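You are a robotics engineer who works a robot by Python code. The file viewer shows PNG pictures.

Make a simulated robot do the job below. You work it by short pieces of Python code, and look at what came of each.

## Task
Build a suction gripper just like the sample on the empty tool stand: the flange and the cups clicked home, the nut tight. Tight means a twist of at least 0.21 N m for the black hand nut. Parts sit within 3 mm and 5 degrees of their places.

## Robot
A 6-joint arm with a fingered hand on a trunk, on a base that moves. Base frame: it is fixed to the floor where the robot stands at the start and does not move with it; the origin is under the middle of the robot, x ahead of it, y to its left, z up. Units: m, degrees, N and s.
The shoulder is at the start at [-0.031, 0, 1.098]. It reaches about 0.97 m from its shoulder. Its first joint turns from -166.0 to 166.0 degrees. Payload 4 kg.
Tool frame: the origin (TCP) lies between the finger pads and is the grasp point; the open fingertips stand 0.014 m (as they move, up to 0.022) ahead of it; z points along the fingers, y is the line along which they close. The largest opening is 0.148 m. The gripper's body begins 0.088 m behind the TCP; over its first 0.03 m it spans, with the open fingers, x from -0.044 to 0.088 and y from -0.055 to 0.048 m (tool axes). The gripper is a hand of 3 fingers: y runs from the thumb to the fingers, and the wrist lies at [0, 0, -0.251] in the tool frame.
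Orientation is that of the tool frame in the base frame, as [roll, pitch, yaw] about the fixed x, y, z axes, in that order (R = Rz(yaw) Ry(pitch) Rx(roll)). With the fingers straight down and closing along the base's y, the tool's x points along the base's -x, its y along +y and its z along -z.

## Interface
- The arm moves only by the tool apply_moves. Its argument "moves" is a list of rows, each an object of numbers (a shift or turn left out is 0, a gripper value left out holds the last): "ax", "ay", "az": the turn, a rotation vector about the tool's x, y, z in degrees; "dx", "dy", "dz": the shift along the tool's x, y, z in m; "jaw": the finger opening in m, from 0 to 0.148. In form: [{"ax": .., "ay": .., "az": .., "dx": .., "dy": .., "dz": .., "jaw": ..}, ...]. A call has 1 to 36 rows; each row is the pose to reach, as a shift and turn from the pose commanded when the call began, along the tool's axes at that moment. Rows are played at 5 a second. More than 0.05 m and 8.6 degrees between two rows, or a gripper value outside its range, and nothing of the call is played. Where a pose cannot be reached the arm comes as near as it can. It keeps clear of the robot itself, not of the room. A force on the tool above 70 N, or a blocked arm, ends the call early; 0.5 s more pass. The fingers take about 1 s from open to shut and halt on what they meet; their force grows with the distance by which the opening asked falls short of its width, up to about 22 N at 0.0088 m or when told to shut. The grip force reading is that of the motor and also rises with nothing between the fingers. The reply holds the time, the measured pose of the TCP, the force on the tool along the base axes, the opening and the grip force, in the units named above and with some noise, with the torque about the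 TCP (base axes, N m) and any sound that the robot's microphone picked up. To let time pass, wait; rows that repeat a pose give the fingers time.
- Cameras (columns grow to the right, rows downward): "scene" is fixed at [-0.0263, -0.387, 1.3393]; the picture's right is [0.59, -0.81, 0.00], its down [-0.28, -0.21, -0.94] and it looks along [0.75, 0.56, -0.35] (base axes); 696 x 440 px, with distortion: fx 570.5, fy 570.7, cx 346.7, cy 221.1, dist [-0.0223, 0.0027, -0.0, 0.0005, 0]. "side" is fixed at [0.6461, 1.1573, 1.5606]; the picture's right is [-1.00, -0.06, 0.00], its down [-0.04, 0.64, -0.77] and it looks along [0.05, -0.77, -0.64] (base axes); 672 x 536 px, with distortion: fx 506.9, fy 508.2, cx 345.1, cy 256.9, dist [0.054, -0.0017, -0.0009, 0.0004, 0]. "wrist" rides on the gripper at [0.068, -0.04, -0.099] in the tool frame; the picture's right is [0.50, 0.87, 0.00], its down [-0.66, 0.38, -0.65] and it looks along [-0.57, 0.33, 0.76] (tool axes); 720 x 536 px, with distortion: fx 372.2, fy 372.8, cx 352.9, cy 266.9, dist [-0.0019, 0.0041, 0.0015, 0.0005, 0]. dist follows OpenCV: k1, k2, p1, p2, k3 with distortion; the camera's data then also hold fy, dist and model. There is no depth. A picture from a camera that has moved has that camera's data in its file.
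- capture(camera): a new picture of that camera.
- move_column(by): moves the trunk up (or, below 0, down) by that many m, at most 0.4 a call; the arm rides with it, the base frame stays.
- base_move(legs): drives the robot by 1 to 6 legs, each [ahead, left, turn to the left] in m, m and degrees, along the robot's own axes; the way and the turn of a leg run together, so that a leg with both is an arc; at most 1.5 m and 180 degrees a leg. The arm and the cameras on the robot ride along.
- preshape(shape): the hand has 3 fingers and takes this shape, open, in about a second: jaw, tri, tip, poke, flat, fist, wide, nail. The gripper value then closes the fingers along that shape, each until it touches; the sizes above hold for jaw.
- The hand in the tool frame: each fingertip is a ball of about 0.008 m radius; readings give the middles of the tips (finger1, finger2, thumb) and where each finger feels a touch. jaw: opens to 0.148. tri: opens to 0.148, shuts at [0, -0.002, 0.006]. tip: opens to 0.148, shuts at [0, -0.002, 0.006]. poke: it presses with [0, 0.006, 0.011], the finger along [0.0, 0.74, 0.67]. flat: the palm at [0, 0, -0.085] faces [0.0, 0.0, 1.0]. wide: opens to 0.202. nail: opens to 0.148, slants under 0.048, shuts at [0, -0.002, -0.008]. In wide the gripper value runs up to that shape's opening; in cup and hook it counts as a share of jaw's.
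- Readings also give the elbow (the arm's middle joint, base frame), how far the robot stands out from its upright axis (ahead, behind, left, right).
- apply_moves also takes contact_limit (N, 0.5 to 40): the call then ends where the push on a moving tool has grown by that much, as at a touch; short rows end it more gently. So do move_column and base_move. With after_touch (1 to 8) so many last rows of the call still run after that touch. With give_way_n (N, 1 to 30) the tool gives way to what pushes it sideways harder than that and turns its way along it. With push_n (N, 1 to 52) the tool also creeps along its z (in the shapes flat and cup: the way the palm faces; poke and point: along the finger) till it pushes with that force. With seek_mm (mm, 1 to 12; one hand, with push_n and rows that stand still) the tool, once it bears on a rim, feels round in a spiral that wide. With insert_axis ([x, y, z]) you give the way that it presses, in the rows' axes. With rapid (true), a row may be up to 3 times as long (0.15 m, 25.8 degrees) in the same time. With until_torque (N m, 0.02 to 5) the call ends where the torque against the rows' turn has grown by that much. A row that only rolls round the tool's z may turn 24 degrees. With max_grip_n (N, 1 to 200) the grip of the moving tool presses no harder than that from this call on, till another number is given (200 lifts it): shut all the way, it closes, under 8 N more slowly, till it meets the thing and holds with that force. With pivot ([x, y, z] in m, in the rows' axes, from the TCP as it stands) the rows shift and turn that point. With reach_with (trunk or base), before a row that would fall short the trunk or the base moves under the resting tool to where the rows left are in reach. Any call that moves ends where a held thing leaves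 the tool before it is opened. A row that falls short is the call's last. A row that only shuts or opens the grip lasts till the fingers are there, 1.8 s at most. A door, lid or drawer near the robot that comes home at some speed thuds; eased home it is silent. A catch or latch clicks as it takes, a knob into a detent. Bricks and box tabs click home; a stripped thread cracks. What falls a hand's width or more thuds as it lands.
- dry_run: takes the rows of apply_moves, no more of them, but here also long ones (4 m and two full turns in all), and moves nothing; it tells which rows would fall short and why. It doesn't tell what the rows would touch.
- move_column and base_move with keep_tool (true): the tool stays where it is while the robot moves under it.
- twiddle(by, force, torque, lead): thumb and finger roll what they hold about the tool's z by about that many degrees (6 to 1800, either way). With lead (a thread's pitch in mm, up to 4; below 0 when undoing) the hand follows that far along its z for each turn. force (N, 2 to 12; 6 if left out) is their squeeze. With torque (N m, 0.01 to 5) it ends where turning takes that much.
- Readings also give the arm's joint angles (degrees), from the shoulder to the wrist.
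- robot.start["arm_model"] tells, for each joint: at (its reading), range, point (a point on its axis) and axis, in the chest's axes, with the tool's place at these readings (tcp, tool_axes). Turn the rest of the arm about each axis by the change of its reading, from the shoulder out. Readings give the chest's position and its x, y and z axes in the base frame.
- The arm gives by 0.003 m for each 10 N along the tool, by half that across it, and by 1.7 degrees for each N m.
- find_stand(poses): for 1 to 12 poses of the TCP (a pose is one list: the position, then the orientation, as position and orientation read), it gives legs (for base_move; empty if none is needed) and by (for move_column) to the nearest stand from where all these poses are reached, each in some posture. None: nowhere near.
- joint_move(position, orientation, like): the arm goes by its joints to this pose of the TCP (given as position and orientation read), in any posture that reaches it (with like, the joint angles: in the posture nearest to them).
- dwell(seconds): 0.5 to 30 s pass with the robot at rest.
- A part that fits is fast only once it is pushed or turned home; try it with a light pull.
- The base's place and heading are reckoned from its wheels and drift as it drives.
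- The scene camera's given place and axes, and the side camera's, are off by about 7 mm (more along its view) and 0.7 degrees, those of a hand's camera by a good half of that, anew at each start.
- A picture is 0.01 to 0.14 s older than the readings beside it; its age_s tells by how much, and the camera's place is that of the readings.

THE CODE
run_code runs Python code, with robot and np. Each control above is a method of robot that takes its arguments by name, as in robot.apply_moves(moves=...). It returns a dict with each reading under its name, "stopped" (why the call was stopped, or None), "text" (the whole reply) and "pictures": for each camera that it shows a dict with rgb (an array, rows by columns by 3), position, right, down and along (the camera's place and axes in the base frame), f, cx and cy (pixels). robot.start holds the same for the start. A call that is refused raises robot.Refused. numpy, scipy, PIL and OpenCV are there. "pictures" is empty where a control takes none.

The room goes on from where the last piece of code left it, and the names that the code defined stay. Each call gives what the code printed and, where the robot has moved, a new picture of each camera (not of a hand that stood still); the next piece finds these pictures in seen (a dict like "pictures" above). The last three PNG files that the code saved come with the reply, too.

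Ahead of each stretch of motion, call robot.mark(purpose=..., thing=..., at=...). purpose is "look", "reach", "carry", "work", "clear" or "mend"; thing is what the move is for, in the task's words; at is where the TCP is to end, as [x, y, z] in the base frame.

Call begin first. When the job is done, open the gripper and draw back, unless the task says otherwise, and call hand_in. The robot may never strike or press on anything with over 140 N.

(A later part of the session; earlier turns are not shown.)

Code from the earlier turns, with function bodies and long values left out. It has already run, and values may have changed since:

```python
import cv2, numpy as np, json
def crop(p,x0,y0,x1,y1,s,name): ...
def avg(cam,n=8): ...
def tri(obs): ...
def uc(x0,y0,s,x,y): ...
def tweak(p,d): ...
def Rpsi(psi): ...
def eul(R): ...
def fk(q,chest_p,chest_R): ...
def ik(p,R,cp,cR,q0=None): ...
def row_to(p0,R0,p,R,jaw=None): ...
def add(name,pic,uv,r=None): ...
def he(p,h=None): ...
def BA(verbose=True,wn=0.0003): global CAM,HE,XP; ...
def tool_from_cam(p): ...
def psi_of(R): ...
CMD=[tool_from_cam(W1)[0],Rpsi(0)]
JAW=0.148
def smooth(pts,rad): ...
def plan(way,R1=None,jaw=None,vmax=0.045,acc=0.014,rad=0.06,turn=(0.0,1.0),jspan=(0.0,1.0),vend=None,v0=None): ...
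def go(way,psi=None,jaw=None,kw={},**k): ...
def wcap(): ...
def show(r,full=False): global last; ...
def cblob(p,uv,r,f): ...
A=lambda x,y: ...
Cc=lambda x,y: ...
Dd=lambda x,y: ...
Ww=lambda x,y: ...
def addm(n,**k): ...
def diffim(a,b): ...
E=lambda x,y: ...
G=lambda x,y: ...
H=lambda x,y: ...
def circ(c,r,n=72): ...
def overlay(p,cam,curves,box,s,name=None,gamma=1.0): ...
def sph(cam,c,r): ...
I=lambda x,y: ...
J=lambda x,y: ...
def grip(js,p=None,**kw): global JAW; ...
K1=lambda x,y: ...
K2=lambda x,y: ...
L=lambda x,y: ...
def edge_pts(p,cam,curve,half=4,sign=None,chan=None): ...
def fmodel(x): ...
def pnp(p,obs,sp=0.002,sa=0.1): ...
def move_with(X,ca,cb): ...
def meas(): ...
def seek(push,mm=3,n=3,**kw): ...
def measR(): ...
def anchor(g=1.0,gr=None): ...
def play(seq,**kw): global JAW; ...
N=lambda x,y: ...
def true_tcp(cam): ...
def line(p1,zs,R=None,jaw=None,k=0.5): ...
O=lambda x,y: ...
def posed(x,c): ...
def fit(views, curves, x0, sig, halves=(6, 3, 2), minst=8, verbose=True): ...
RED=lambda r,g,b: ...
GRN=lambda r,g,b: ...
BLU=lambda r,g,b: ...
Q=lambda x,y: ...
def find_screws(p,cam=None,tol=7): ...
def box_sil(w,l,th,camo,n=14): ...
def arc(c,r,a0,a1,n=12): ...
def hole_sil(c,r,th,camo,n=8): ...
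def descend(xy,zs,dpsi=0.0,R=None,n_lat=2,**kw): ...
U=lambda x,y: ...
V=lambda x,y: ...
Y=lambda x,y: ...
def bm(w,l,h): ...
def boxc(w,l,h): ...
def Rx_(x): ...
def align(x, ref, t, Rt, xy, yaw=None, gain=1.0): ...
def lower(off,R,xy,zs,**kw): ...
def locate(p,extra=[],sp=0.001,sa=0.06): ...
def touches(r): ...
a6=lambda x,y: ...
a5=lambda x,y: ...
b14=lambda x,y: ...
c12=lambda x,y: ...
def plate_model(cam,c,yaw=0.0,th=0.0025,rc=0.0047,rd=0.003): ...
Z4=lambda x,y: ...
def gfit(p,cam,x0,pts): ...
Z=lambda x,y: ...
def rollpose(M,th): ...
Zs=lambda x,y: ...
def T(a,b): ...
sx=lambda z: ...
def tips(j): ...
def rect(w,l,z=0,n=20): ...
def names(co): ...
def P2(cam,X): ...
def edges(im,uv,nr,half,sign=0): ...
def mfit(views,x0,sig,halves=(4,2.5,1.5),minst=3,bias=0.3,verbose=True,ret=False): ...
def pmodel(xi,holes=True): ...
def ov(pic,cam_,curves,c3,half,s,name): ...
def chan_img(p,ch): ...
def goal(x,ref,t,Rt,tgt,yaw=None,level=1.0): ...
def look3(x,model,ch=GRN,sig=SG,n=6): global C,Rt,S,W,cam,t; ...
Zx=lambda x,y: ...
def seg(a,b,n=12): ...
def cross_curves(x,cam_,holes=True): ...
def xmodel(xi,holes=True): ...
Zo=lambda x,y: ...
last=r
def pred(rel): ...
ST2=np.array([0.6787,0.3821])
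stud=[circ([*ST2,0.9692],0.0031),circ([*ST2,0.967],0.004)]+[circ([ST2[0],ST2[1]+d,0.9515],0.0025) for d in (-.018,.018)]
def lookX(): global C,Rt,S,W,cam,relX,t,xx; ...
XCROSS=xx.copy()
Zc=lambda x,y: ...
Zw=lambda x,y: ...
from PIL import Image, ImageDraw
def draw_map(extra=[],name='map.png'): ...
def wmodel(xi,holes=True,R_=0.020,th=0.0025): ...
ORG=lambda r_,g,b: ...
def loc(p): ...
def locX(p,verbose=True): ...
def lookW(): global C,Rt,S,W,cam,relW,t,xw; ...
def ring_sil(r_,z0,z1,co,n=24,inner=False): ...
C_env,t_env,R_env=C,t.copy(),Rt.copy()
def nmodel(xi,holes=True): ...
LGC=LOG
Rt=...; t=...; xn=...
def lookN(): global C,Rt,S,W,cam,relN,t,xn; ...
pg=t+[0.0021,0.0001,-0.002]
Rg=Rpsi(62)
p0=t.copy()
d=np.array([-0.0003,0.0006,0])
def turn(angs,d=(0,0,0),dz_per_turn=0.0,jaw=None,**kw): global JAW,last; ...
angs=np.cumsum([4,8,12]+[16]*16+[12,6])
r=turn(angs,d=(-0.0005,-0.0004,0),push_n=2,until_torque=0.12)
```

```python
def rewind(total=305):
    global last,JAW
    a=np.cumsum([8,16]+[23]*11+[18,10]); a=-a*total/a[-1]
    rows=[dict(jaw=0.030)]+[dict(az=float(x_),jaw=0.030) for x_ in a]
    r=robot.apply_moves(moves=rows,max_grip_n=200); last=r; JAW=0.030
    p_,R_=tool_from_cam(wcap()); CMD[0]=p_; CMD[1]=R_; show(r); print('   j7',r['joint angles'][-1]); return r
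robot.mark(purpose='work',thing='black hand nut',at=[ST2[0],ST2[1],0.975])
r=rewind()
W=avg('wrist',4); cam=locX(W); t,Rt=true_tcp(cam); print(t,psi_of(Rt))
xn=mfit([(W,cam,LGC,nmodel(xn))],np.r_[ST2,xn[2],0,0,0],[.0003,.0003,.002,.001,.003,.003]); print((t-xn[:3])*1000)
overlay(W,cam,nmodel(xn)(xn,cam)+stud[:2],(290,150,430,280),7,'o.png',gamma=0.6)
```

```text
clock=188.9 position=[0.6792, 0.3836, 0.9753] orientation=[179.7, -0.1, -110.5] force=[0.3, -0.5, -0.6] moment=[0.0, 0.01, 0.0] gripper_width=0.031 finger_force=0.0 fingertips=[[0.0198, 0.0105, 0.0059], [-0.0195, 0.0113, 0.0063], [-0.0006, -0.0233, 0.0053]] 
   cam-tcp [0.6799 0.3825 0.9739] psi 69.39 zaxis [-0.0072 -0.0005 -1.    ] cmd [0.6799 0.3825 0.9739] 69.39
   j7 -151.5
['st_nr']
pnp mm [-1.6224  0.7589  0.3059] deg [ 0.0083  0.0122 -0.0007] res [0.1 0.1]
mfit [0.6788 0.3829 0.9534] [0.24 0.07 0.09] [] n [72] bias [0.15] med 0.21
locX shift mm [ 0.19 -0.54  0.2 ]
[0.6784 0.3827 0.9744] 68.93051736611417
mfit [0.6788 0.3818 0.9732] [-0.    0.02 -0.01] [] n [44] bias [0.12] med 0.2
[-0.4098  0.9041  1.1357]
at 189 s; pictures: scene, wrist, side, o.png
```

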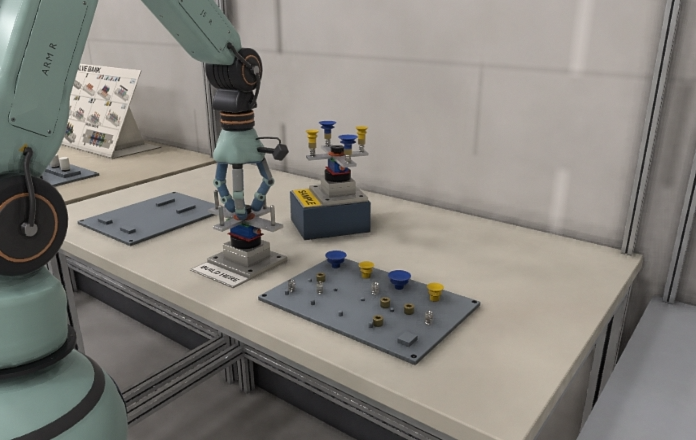

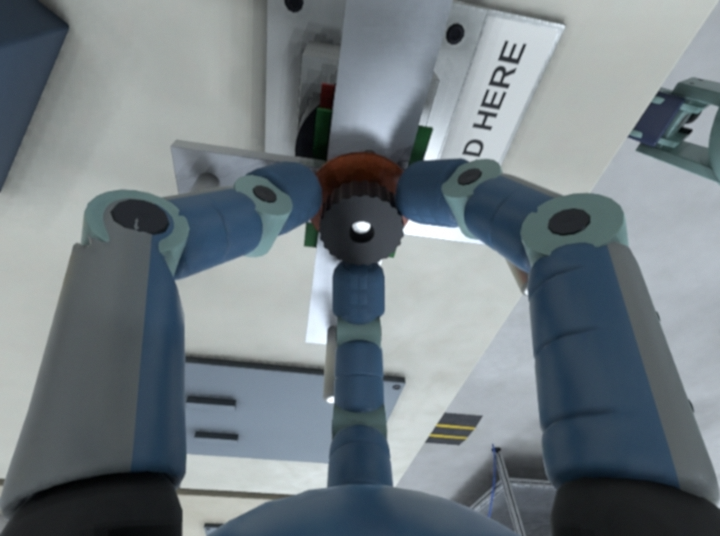

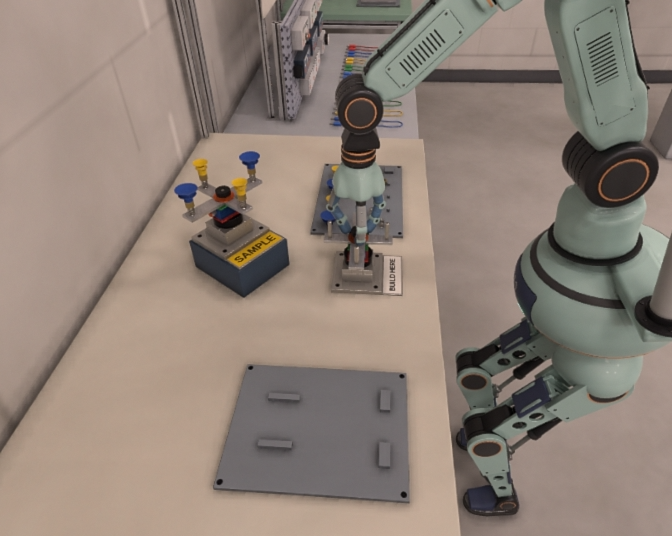

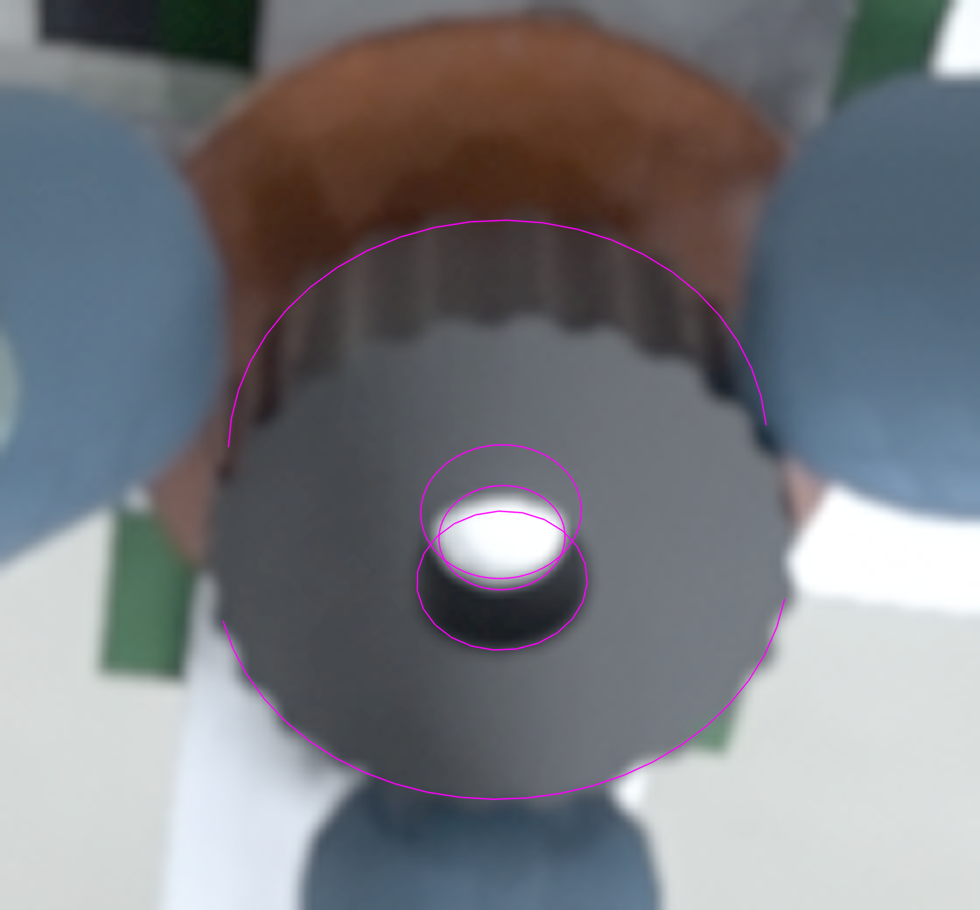

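```python
CMD[0]=t.copy(); CMD[1]=Rt.copy()
robot.mark(purpose='work',thing='black hand nut',at=[ST2[0],ST2[1],0.974])
r=grip([0.0],p=t+[0.0003,-0.0006,0.0009],max_grip_n=10)
angs=np.cumsum([4,8,12]+[16]*16+[14,10,5])
r=turn(angs,push_n=1.5,until_torque=0.12)
print(r['stopped'])
lookN()
```

```text
clock=189.5 position=[0.6794, 0.3811, 0.9758] orientation=[179.6, -0.2, -110.7] force=[-0.9, 0.0, 0.9] moment=[0.01, -0.04, -0.01] gripper_width=0.0231 finger_force=7.2 fingertips=[[0.0181, 0.0107, 0.0074], [-0.0174, 0.0104, 0.006], [-0.0004, -0.0195, 0.0056]] 
   > touch: [[0.0122, 0.0065, 0.0059], [-0.0109, 0.0081, 0.0057], [-0.0013, -0.0139, 0.0065]]
   cam-tcp [0.68   0.3817 0.975 ] psi 69.32 zaxis [-0.0063 -0.0013 -1.    ] cmd [0.6787 0.3821 0.9753] 68.93
clock=194.4 position=[0.6795, 0.3824, 0.9733] orientation=[179.8, 0.2, -60.0] force=[-0.9, -0.5, 1.0] moment=[-0.03, 0.01, 0.02] gripper_width=0.024 finger_force=6.6 fingertips=[[0.0171, 0.0105, 0.0062], [-0.0168, 0.0093, 0.0053], [0.0001, -0.0189, 0.0048]] 
   > touch: [[0.012, 0.0064, 0.0063], [-0.012, 0.0061, 0.0053], [0.0006, -0.0129, 0.005]]
   cam-tcp [0.68   0.3821 0.9728] psi 120.0 zaxis [-0.003  -0.0006 -1.    ] cmd [0.68   0.3821 0.9728] 120.0
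   j7 157.8
None
mfit [0.6805 0.3829 0.9533] [0.11 0.16 0.08] [] n [90] bias [0.1] med 0.14
locX shift mm [-1.44 -0.63  0.26]
[0.6786 0.3815 0.973 ] 119.67309233360436
mfit [0.6786 0.3821 0.9715] [ 0.   -0.24  1.5 ] [] n [36] bias [-0.02] med 0.21
bottom [0.6782 0.3821 0.9565] off [-0.5227 -0.0208] [ 0.0024 -0.6668  1.5381]
at 194 s; pictures: scene, wrist, side, o.png, c.png, s.png
```

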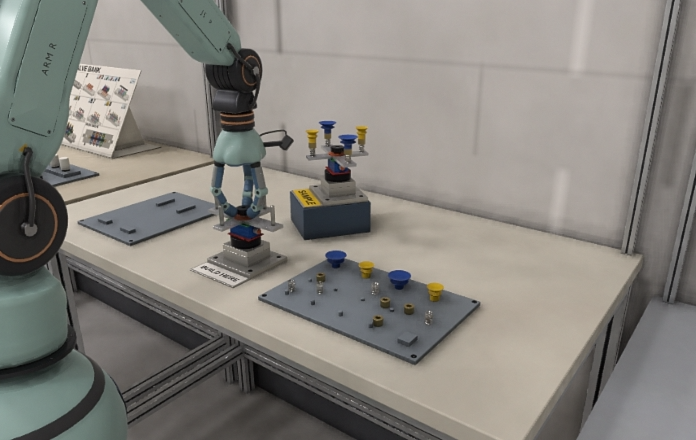

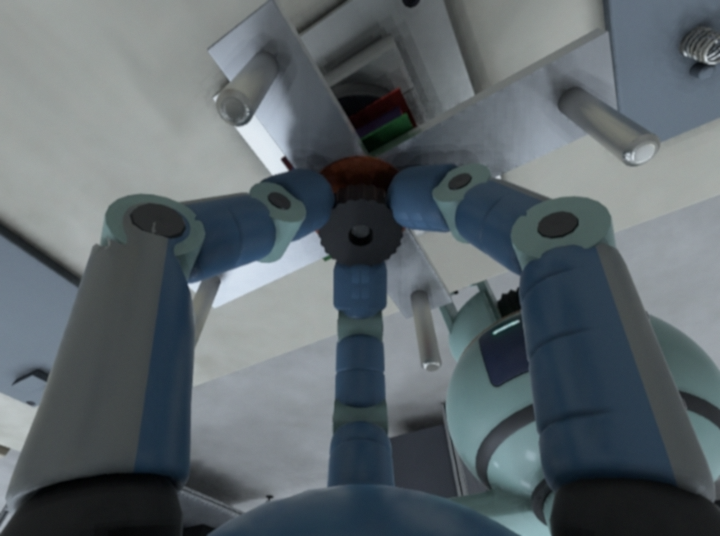

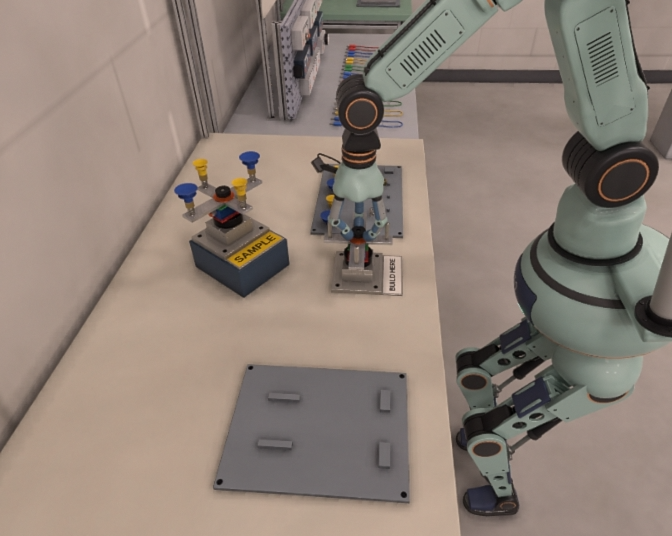

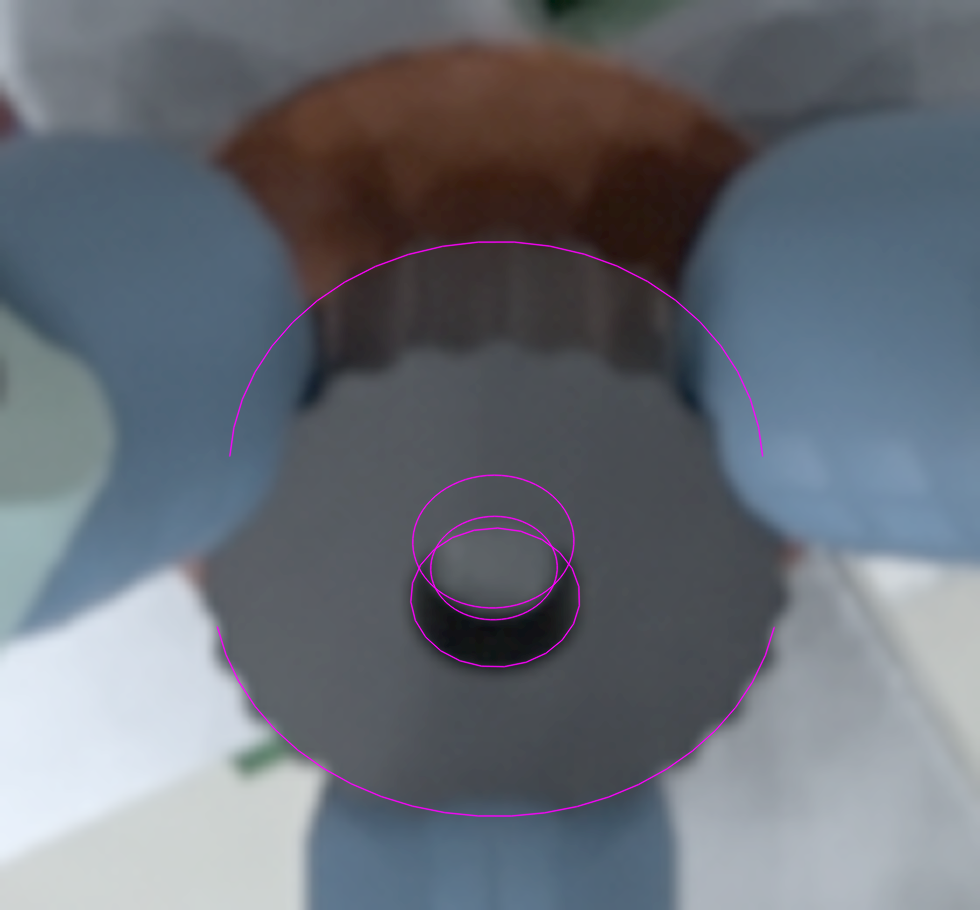

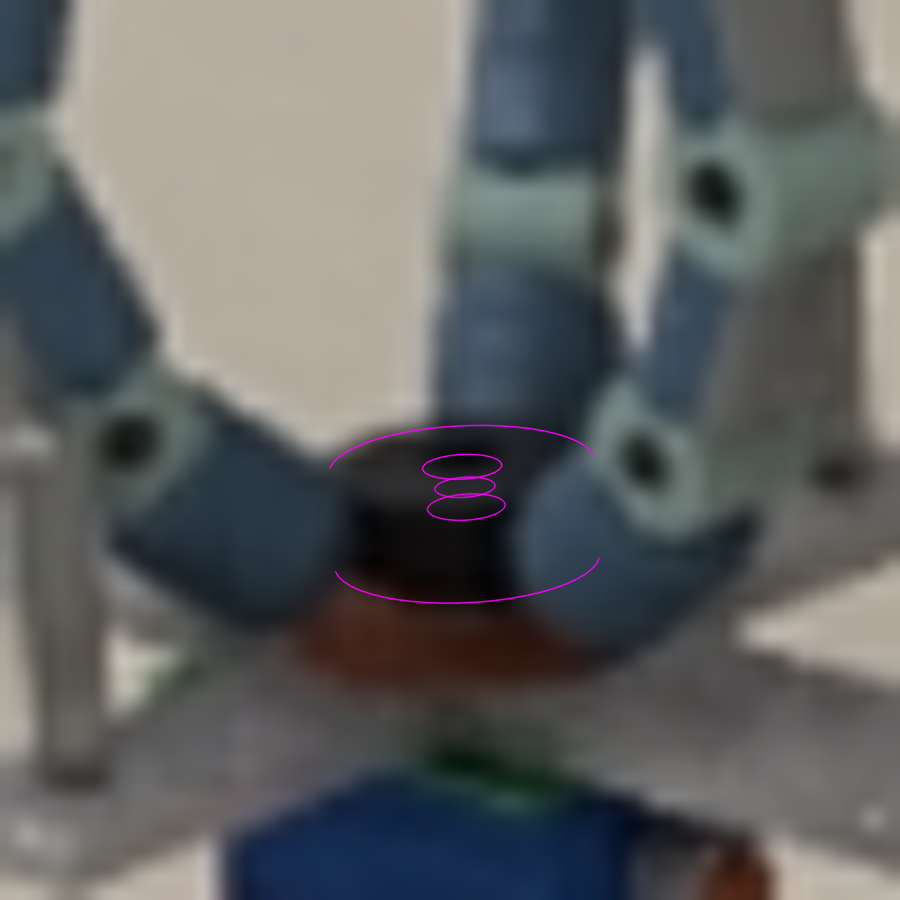

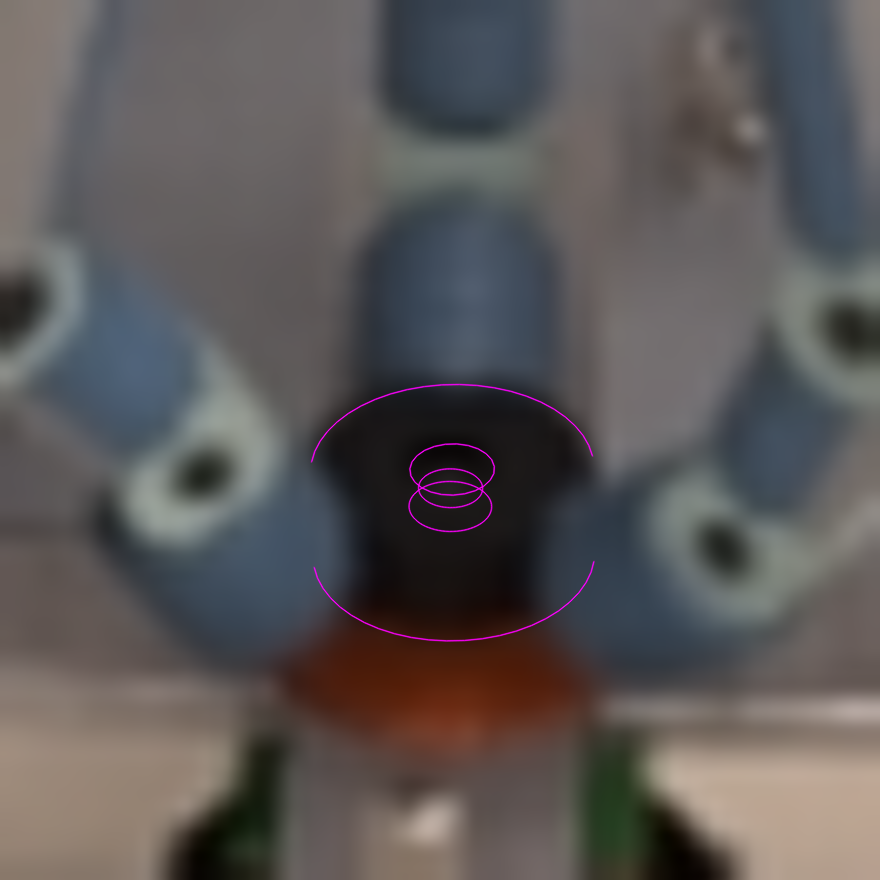

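```python
def rewind(total=305,up=0.0015):
    global last,JAW
    a=np.cumsum([8,16]+[23]*11+[18,10]); a=-a*total/a[-1]
    rows=[dict(jaw=0.030)]+[dict(az=float(x_),jaw=0.030,dz=-up if i<len(a)-1 else 0.0) for i,x_ in enumerate(a)]
    r=robot.apply_moves(moves=rows,max_grip_n=200); last=r; JAW=0.030
    p_,R_=tool_from_cam(wcap()); CMD[0]=p_; CMD[1]=R_; show(r); print('   j7',r['joint angles'][-1]); return r
robot.mark(purpose='work',thing='black hand nut',at=[ST2[0],ST2[1],0.9735])
r=rewind(308,up=0.0)
W=avg('wrist',4); cam=locX(W); t,Rt=true_tcp(cam); print(t,psi_of(Rt))
xn=mfit([(W,cam,LGC,nmodel(xn))],np.r_[ST2,xn[2],0,0,0],[.0003,.0003,.002,.001,.003,.003]); print((t-xn[:3])*1000)
CMD[0]=t.copy(); CMD[1]=Rt.copy()
r=grip([0.0],p=np.r_[ST2,0.9738],max_grip_n=14)
angs=np.cumsum([3,6]+[10]*29+[5])
r=turn(angs,dz_per_turn=0.0015,until_torque=0.12)
print(r['stopped'])
lookN()
```

```text
clock=198.4 position=[0.6797, 0.3816, 0.9737] orientation=[180.0, -0.3, -111.4] force=[0.4, -0.3, 0.3] moment=[-0.01, -0.01, 0.0] gripper_width=0.0306 finger_force=0.0 fingertips=[[0.0199, 0.0103, 0.006], [-0.0201, 0.0112, 0.0058], [0.0002, -0.022, 0.0056]] 
   cam-tcp [0.6797 0.3828 0.9725] psi 68.42 zaxis [-0.0014 -0.0044 -1.    ] cmd [0.6797 0.3828 0.9725] 68.42
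   j7 -150.5
['st_nr']
pnp mm [-1.0152 -0.7681  0.1076] deg [-0.0077  0.0096  0.0031] res [ 0.1 -0. ]
mfit [0.6791 0.3829 0.9532] [-0.03  0.09  0.14] [] n [46] bias [0.35] med 0.36
locX shift mm [-0.03 -0.57  0.43]
[0.6787 0.3815 0.973 ] 68.22808632341238
mfit [0.6786 0.3819 0.9726] [ 0.    0.02 -0.02] [] n [51] bias [-0.06] med 0.31
[ 0.1155 -0.3979  0.4475]
clock=199.0 position=[0.6806, 0.3818, 0.9734] orientation=[-180.0, -0.1, -111.7] force=[0.0, 0.1, -0.2] moment=[0.01, 0.01, -0.02] gripper_width=0.0246 finger_force=9.6 fingertips=[[0.0199, 0.0103, 0.006], [-0.0178, 0.0107, 0.0065], [0.0003, -0.0193, 0.0063]] 
   > touch: [[0.0139, 0.0081, 0.0056], [-0.0117, 0.0082, 0.006], [-0.0001, -0.012, 0.0058]]
   cam-tcp [0.6801 0.382  0.9734] psi 68.22 zaxis [-0.     -0.0032 -1.    ] cmd [0.6787 0.3821 0.9738] 68.23
clock=205.8 position=[0.6802, 0.3821, 0.9732] orientation=[179.8, 0.1, -55.8] force=[-0.3, 0.6, -0.4] moment=[-0.04, -0.01, 0.01] gripper_width=0.0228 finger_force=10.2 fingertips=[[0.017, 0.0087, 0.0057], [-0.017, 0.0092, 0.0059], [-0.0005, -0.018, 0.0051]] 
   > touch: [[0.0131, 0.0054, 0.0064], [-0.011, 0.0076, 0.0059], [-0.0011, -0.0129, 0.005]]
   cam-tcp [0.681  0.3837 0.9722] psi 124.0 zaxis [-0.0032  0.0003 -1.    ] cmd [0.681  0.3837 0.9722] 124.0
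   j7 153.7
None
mfit [0.679 0.384 0.952] [-0.32 -0.04  0.09] [] n [60] bias [0.07] med 0.39
locX shift mm [-0.02 -1.66  1.55]
[0.681  0.382  0.9738] 124.09396832333435
mfit [0.6811 0.3823 0.9724] [0.   0.67 2.05] [] n [48] bias [-0.04] med 0.18
bottom [0.6806 0.3825 0.9574] off [1.8855 0.3943] [-0.108  -0.2945  1.3519]
at 206 s; pictures: scene, wrist, side, o.png, c.png, s.png
```

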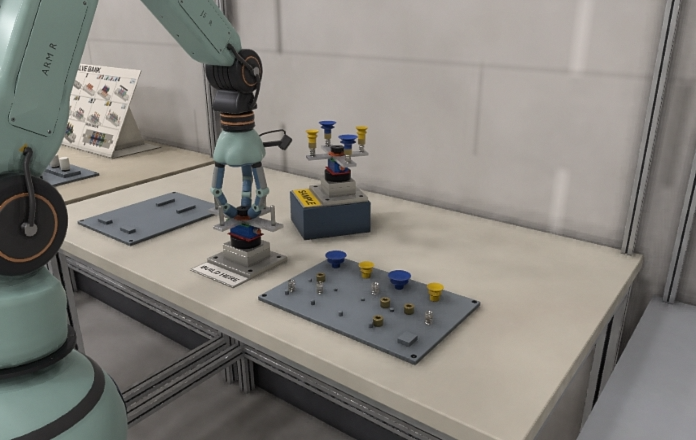

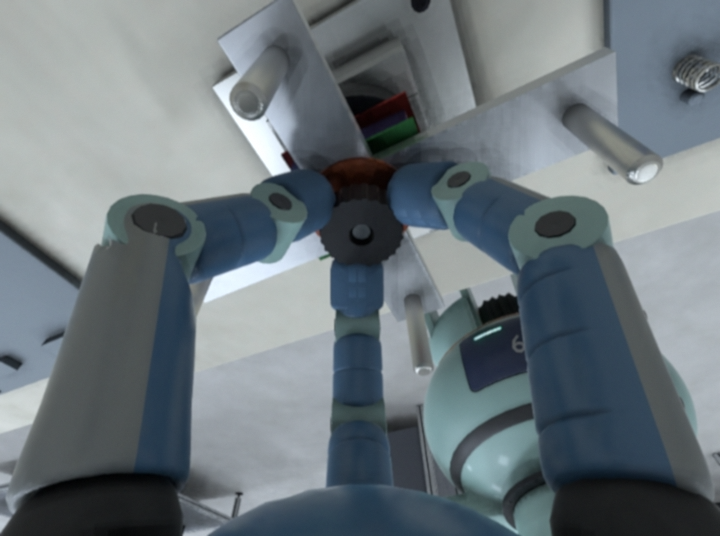

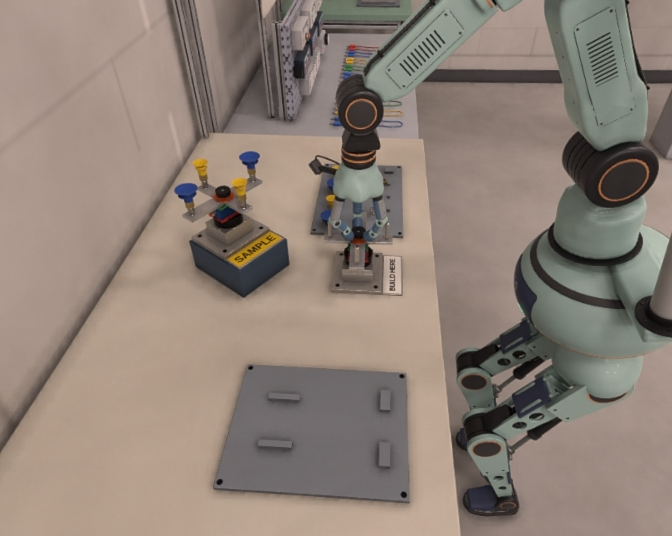

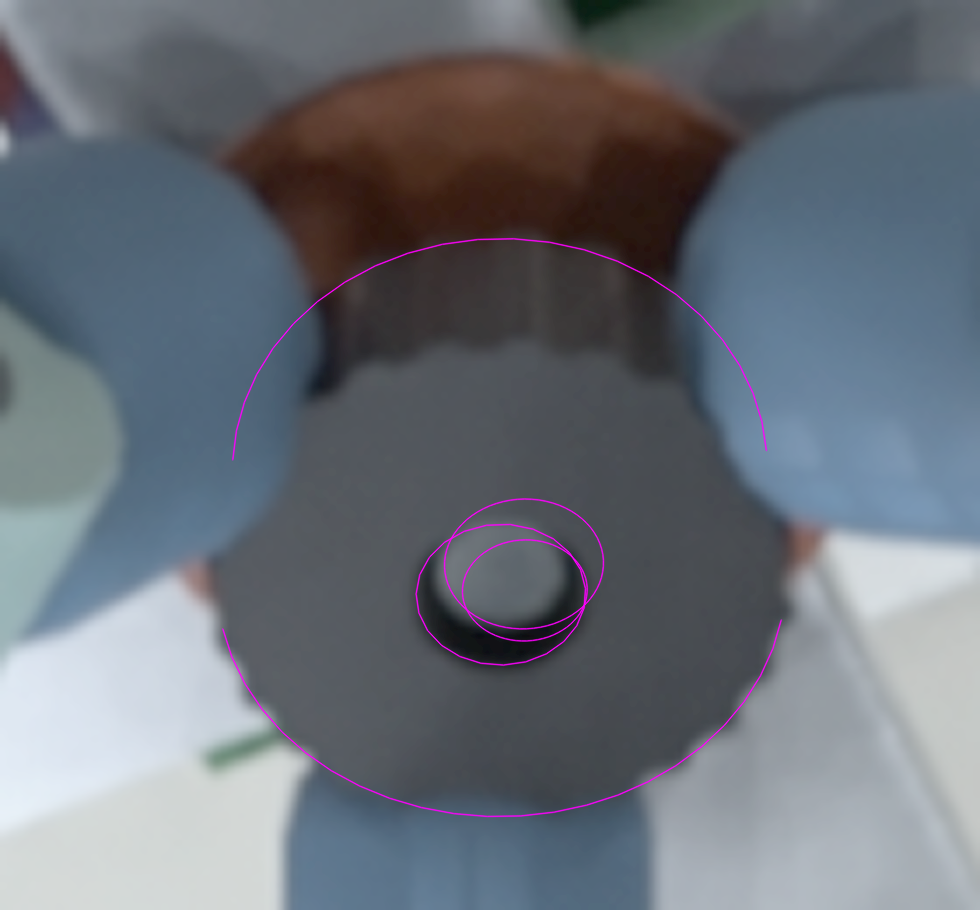

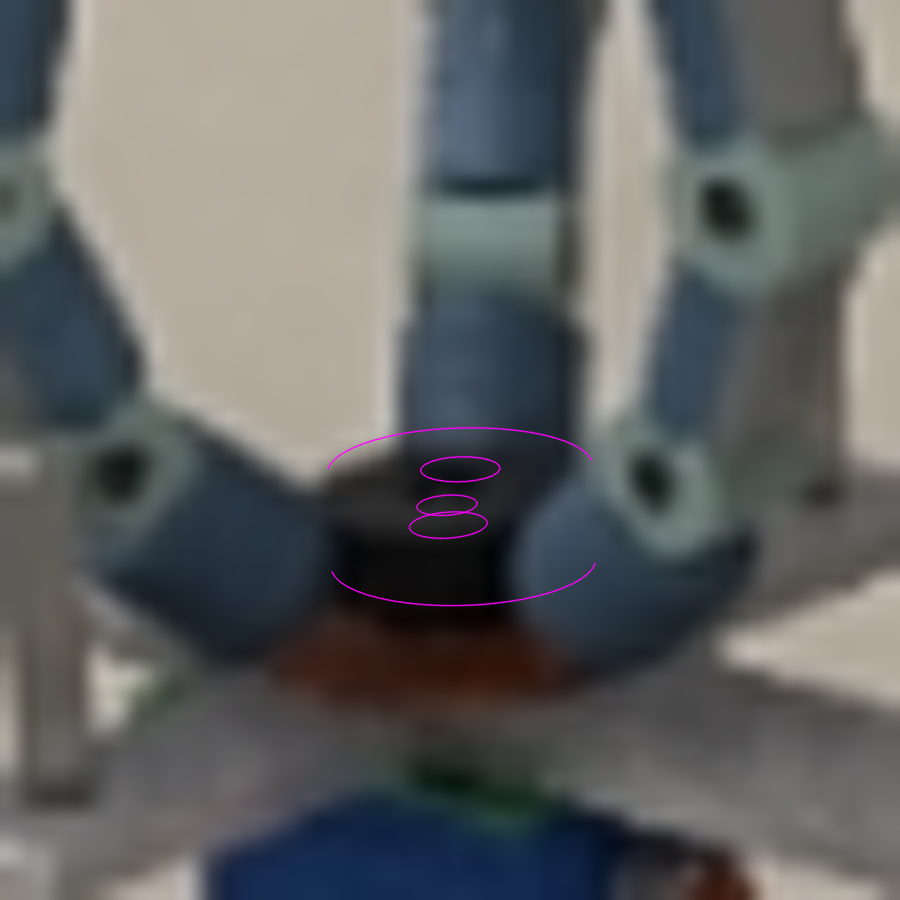

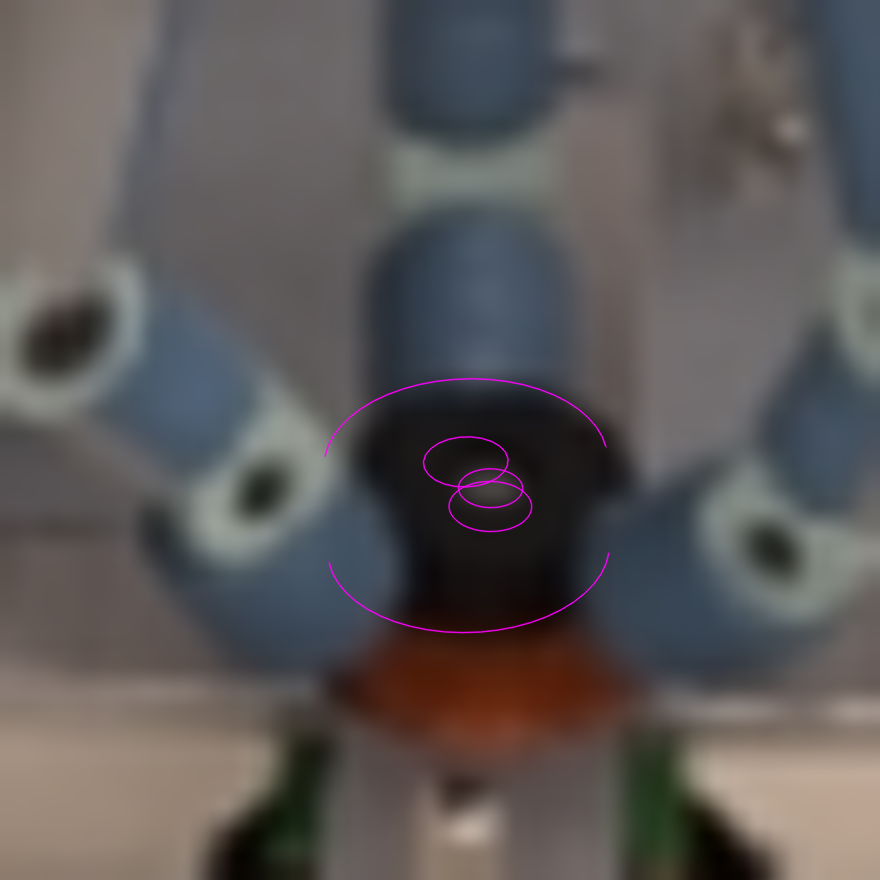

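```python
robot.mark(purpose='work',thing='black hand nut',at=[ST2[0],ST2[1],0.9728])
r=rewind(304,up=0.0)
W=avg('wrist',4); cam=loc(W); t,Rt=true_tcp(cam); print(t,psi_of(Rt))
xn=mfit([(W,cam,LGC,nmodel(xn))],np.r_[ST2,0.9708,0,0,0],[.001,.001,.0005,.001,.003,.003]); print((t-xn[:3])*1000)
CMD[0]=t.copy(); CMD[1]=Rt.copy()
d=np.clip(xn[:3]+[0,0,0.0022]-t,-0.0012,0.0012); print(d)
r=grip([0.0,0.0],p=t+d,max_grip_n=20)
angs=np.cumsum([3,6]+[9]*31+[5])
r=turn(angs,dz_per_turn=0.001,until_torque=0.12)
print(r['stopped'])
W=avg('wrist',4); crop(W,290,150,430,280,7,'o.png')
```

```text
clock=210.0 position=[0.6812, 0.3828, 0.9718] orientation=[179.9, -0.1, -111.5] force=[0.0, -0.4, -0.7] moment=[0.0, 0.0, 0.01] gripper_width=0.03 finger_force=0.1 fingertips=[[0.0202, 0.012, 0.0058], [-0.0204, 0.0125, 0.0062], [-0.0001, -0.0222, 0.0065]] 
   cam-tcp [0.6807 0.3815 0.9724] psi 68.48 zaxis [-0.0016 -0.0029 -1.    ] cmd [0.6807 0.3815 0.9724] 68.48
   j7 -150.5
['st_nr']
pnp mm [-1.8671  1.141   0.3344] deg [ 0.0103  0.0126 -0.0011] res [0.1 0.1]
[0.6788 0.3826 0.9727] 68.48301317044724
mfit [0.6786 0.3824 0.9712] [-0.    0.02 -0.02] [] n [47] bias [-0.2] med 0.24
[0.2012 0.2021 1.5029]
[-0.0002 -0.0002  0.0007]
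clock=211.8 position=[0.6813, 0.3826, 0.9717] orientation=[179.9, -0.1, -111.6] force=[-0.9, 0.4, -2.1] moment=[-0.01, -0.04, -0.02] gripper_width=0.0226 finger_force=20.0 fingertips=[[0.0171, 0.0099, 0.0051], [-0.0163, 0.009, 0.005], [0.0003, -0.018, 0.0048]] 
   > touch: [[0.0126, 0.0071, 0.0047], [-0.0109, 0.0074, 0.0047], [-0.0012, -0.0125, 0.0044]]
   cam-tcp [0.6808 0.3814 0.9723] psi 68.32 zaxis [-0.002  -0.0031 -1.    ] cmd [0.6786 0.3824 0.9734] 68.48
clock=219.0 position=[0.6815, 0.3829, 0.9718] orientation=[179.9, 0.3, -44.9] force=[-0.6, 0.1, 0.0] moment=[0.01, 0.0, 0.05] gripper_width=0.0226 finger_force=14.3 fingertips=[[0.0171, 0.0099, 0.0051], [-0.0168, 0.0094, 0.0063], [0.0003, -0.018, 0.0048]] 
   > touch: [[0.0133, 0.0075, 0.0045], [-0.0107, 0.0078, 0.0055], [0.0012, -0.0131, 0.0053]]
   > heard: pop
   cam-tcp [0.6817 0.3823 0.9732] psi 135.13 zaxis [-0.0048  0.0017 -1.    ] cmd [0.6817 0.3823 0.9732] 135.13
   j7 142.5
None
at 219 s; pictures: scene, wrist, side, o.png
```

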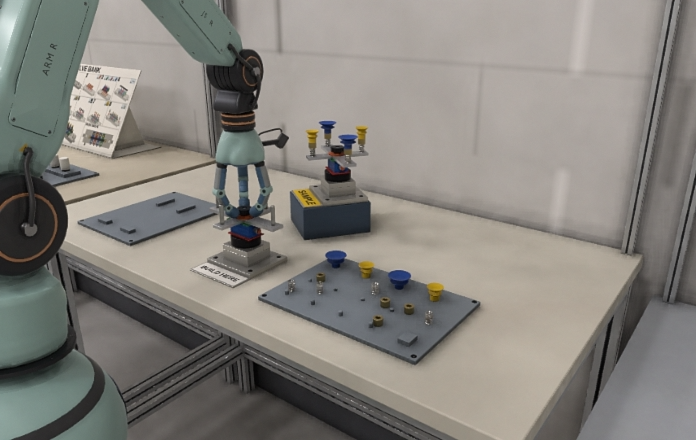

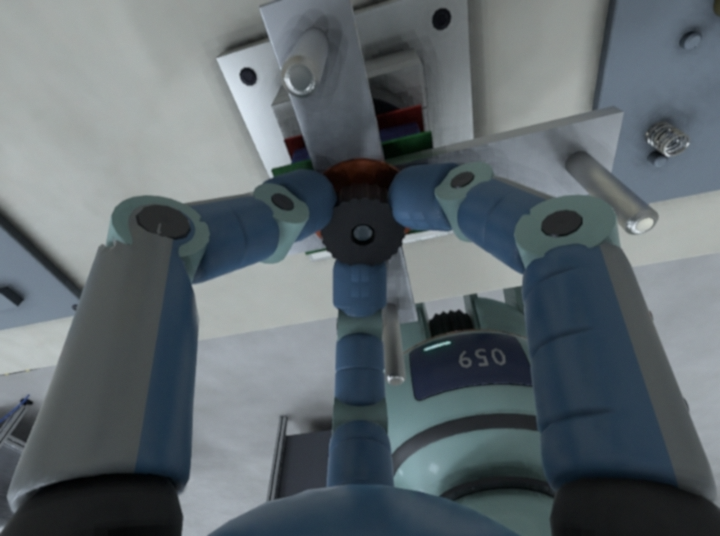

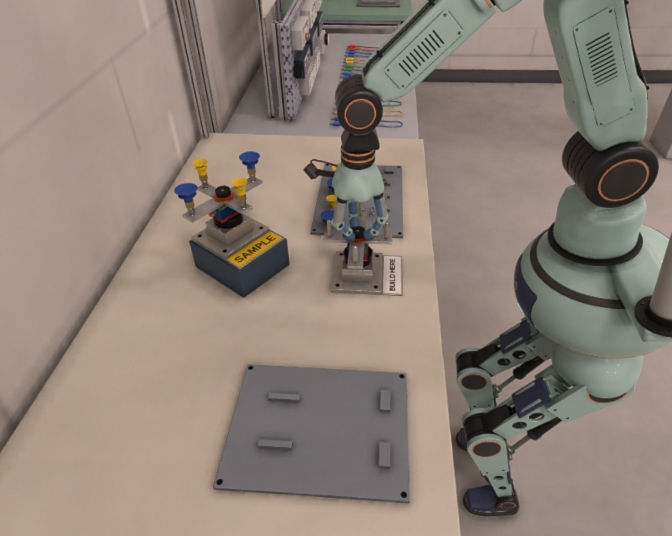

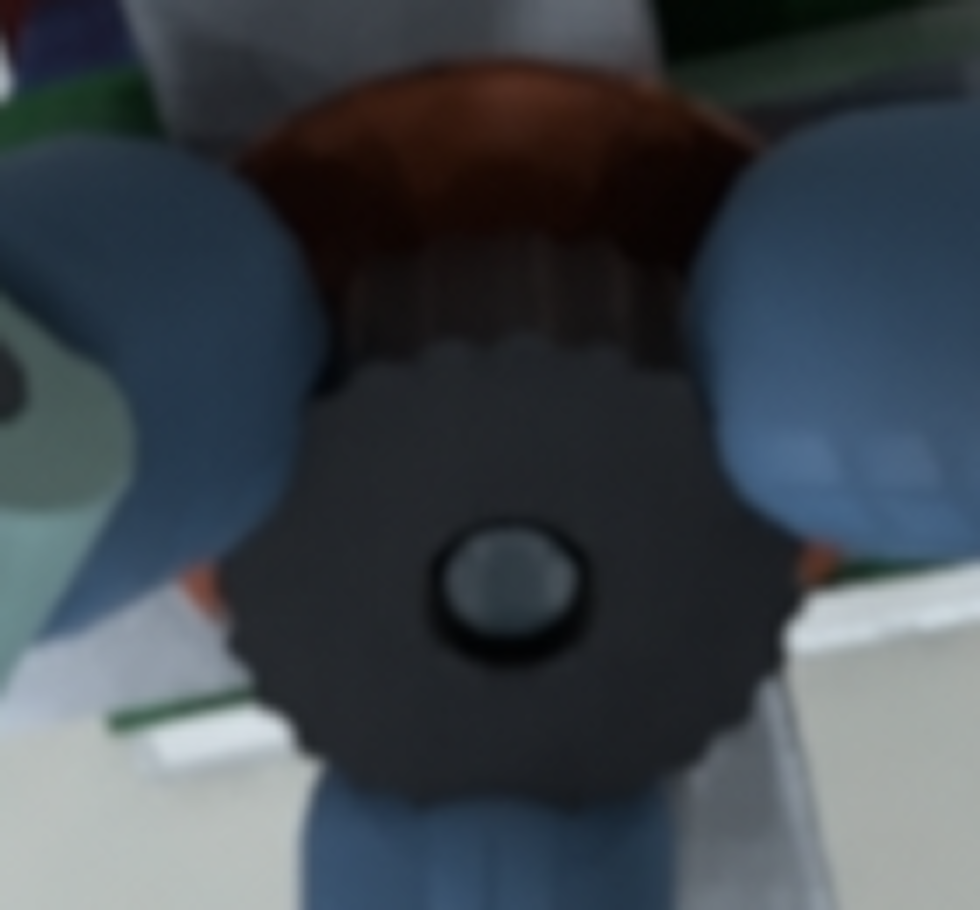

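```python
print(r['text'])
C=avg('scene',16); S=avg('side',12); W=avg('wrist',8)
a=Image.fromarray(np.clip(C_env['rgb'],0,255).astype('uint8')).crop((205,185,290,275)).resize((765,810),Image.BICUBIC)
b=Image.fromarray(np.clip(C['rgb'],0,255).astype('uint8')).crop((205,185,290,275)).resize((765,810),Image.BICUBIC)
im=Image.new('RGB',(1530,810)); im.paste(a,(0,0)); im.paste(b,(765,0)); im.save('cmp.png')
overlay(W,loc(W),xmodel(XCROSS,False)(XCROSS,W),(200,0,680,400),2,'o.png',gamma=0.7)
crop(S,315,205,410,300,10,'s.png')
```

```text
clock: 219.0
position: [0.6815, 0.3829, 0.9718]
orientation: [179.9, 0.3, -44.9]
force: [-0.6, 0.1, 0.0]
moment: [0.01, 0.0, 0.05]
gripper_width: 0.0226
finger_force: 14.3
shape: jaw
fingertips: [[0.0171, 0.0099, 0.0051], [-0.0168, 0.0094, 0.0063], [0.0003, -0.018, 0.0048]]
touch: [[0.0133, 0.0075, 0.0045], [-0.0107, 0.0078, 0.0055], [0.0012, -0.0131, 0.0053]]
joint angles: [-6.9, 11.8, 0.0, 113.2, -1.2, 46.5, 142.5]
elbow: [0.4087, 0.3446, 1.4356]
joints allow a turn about the tool's z of: [30.0, -310.0]
trunk travel left (down, up): [-0.25, 0.067]
robot x, y, heading: [0.2729, 0.336, 0.1]
stands out: [0.515, 0.293, 0.335, 0.26]
chest position: [0.2123, 0.3312, 1.1036]
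chest axes: [[0.9881, -0.0002, -0.1541], [0.0002, 1.0, -0.0001], [0.1541, 0.0, 0.9881]]
heard: pop
['st_fr', 'st_fl']
pnp mm [-2.0088 -0.4688 -0.6755] deg [-0.0083  0.0103 -0.0051] res [-0.1  0.1  0.1 -0.1]
at 219 s; pictures: cmp.png, o.png, s.png
```

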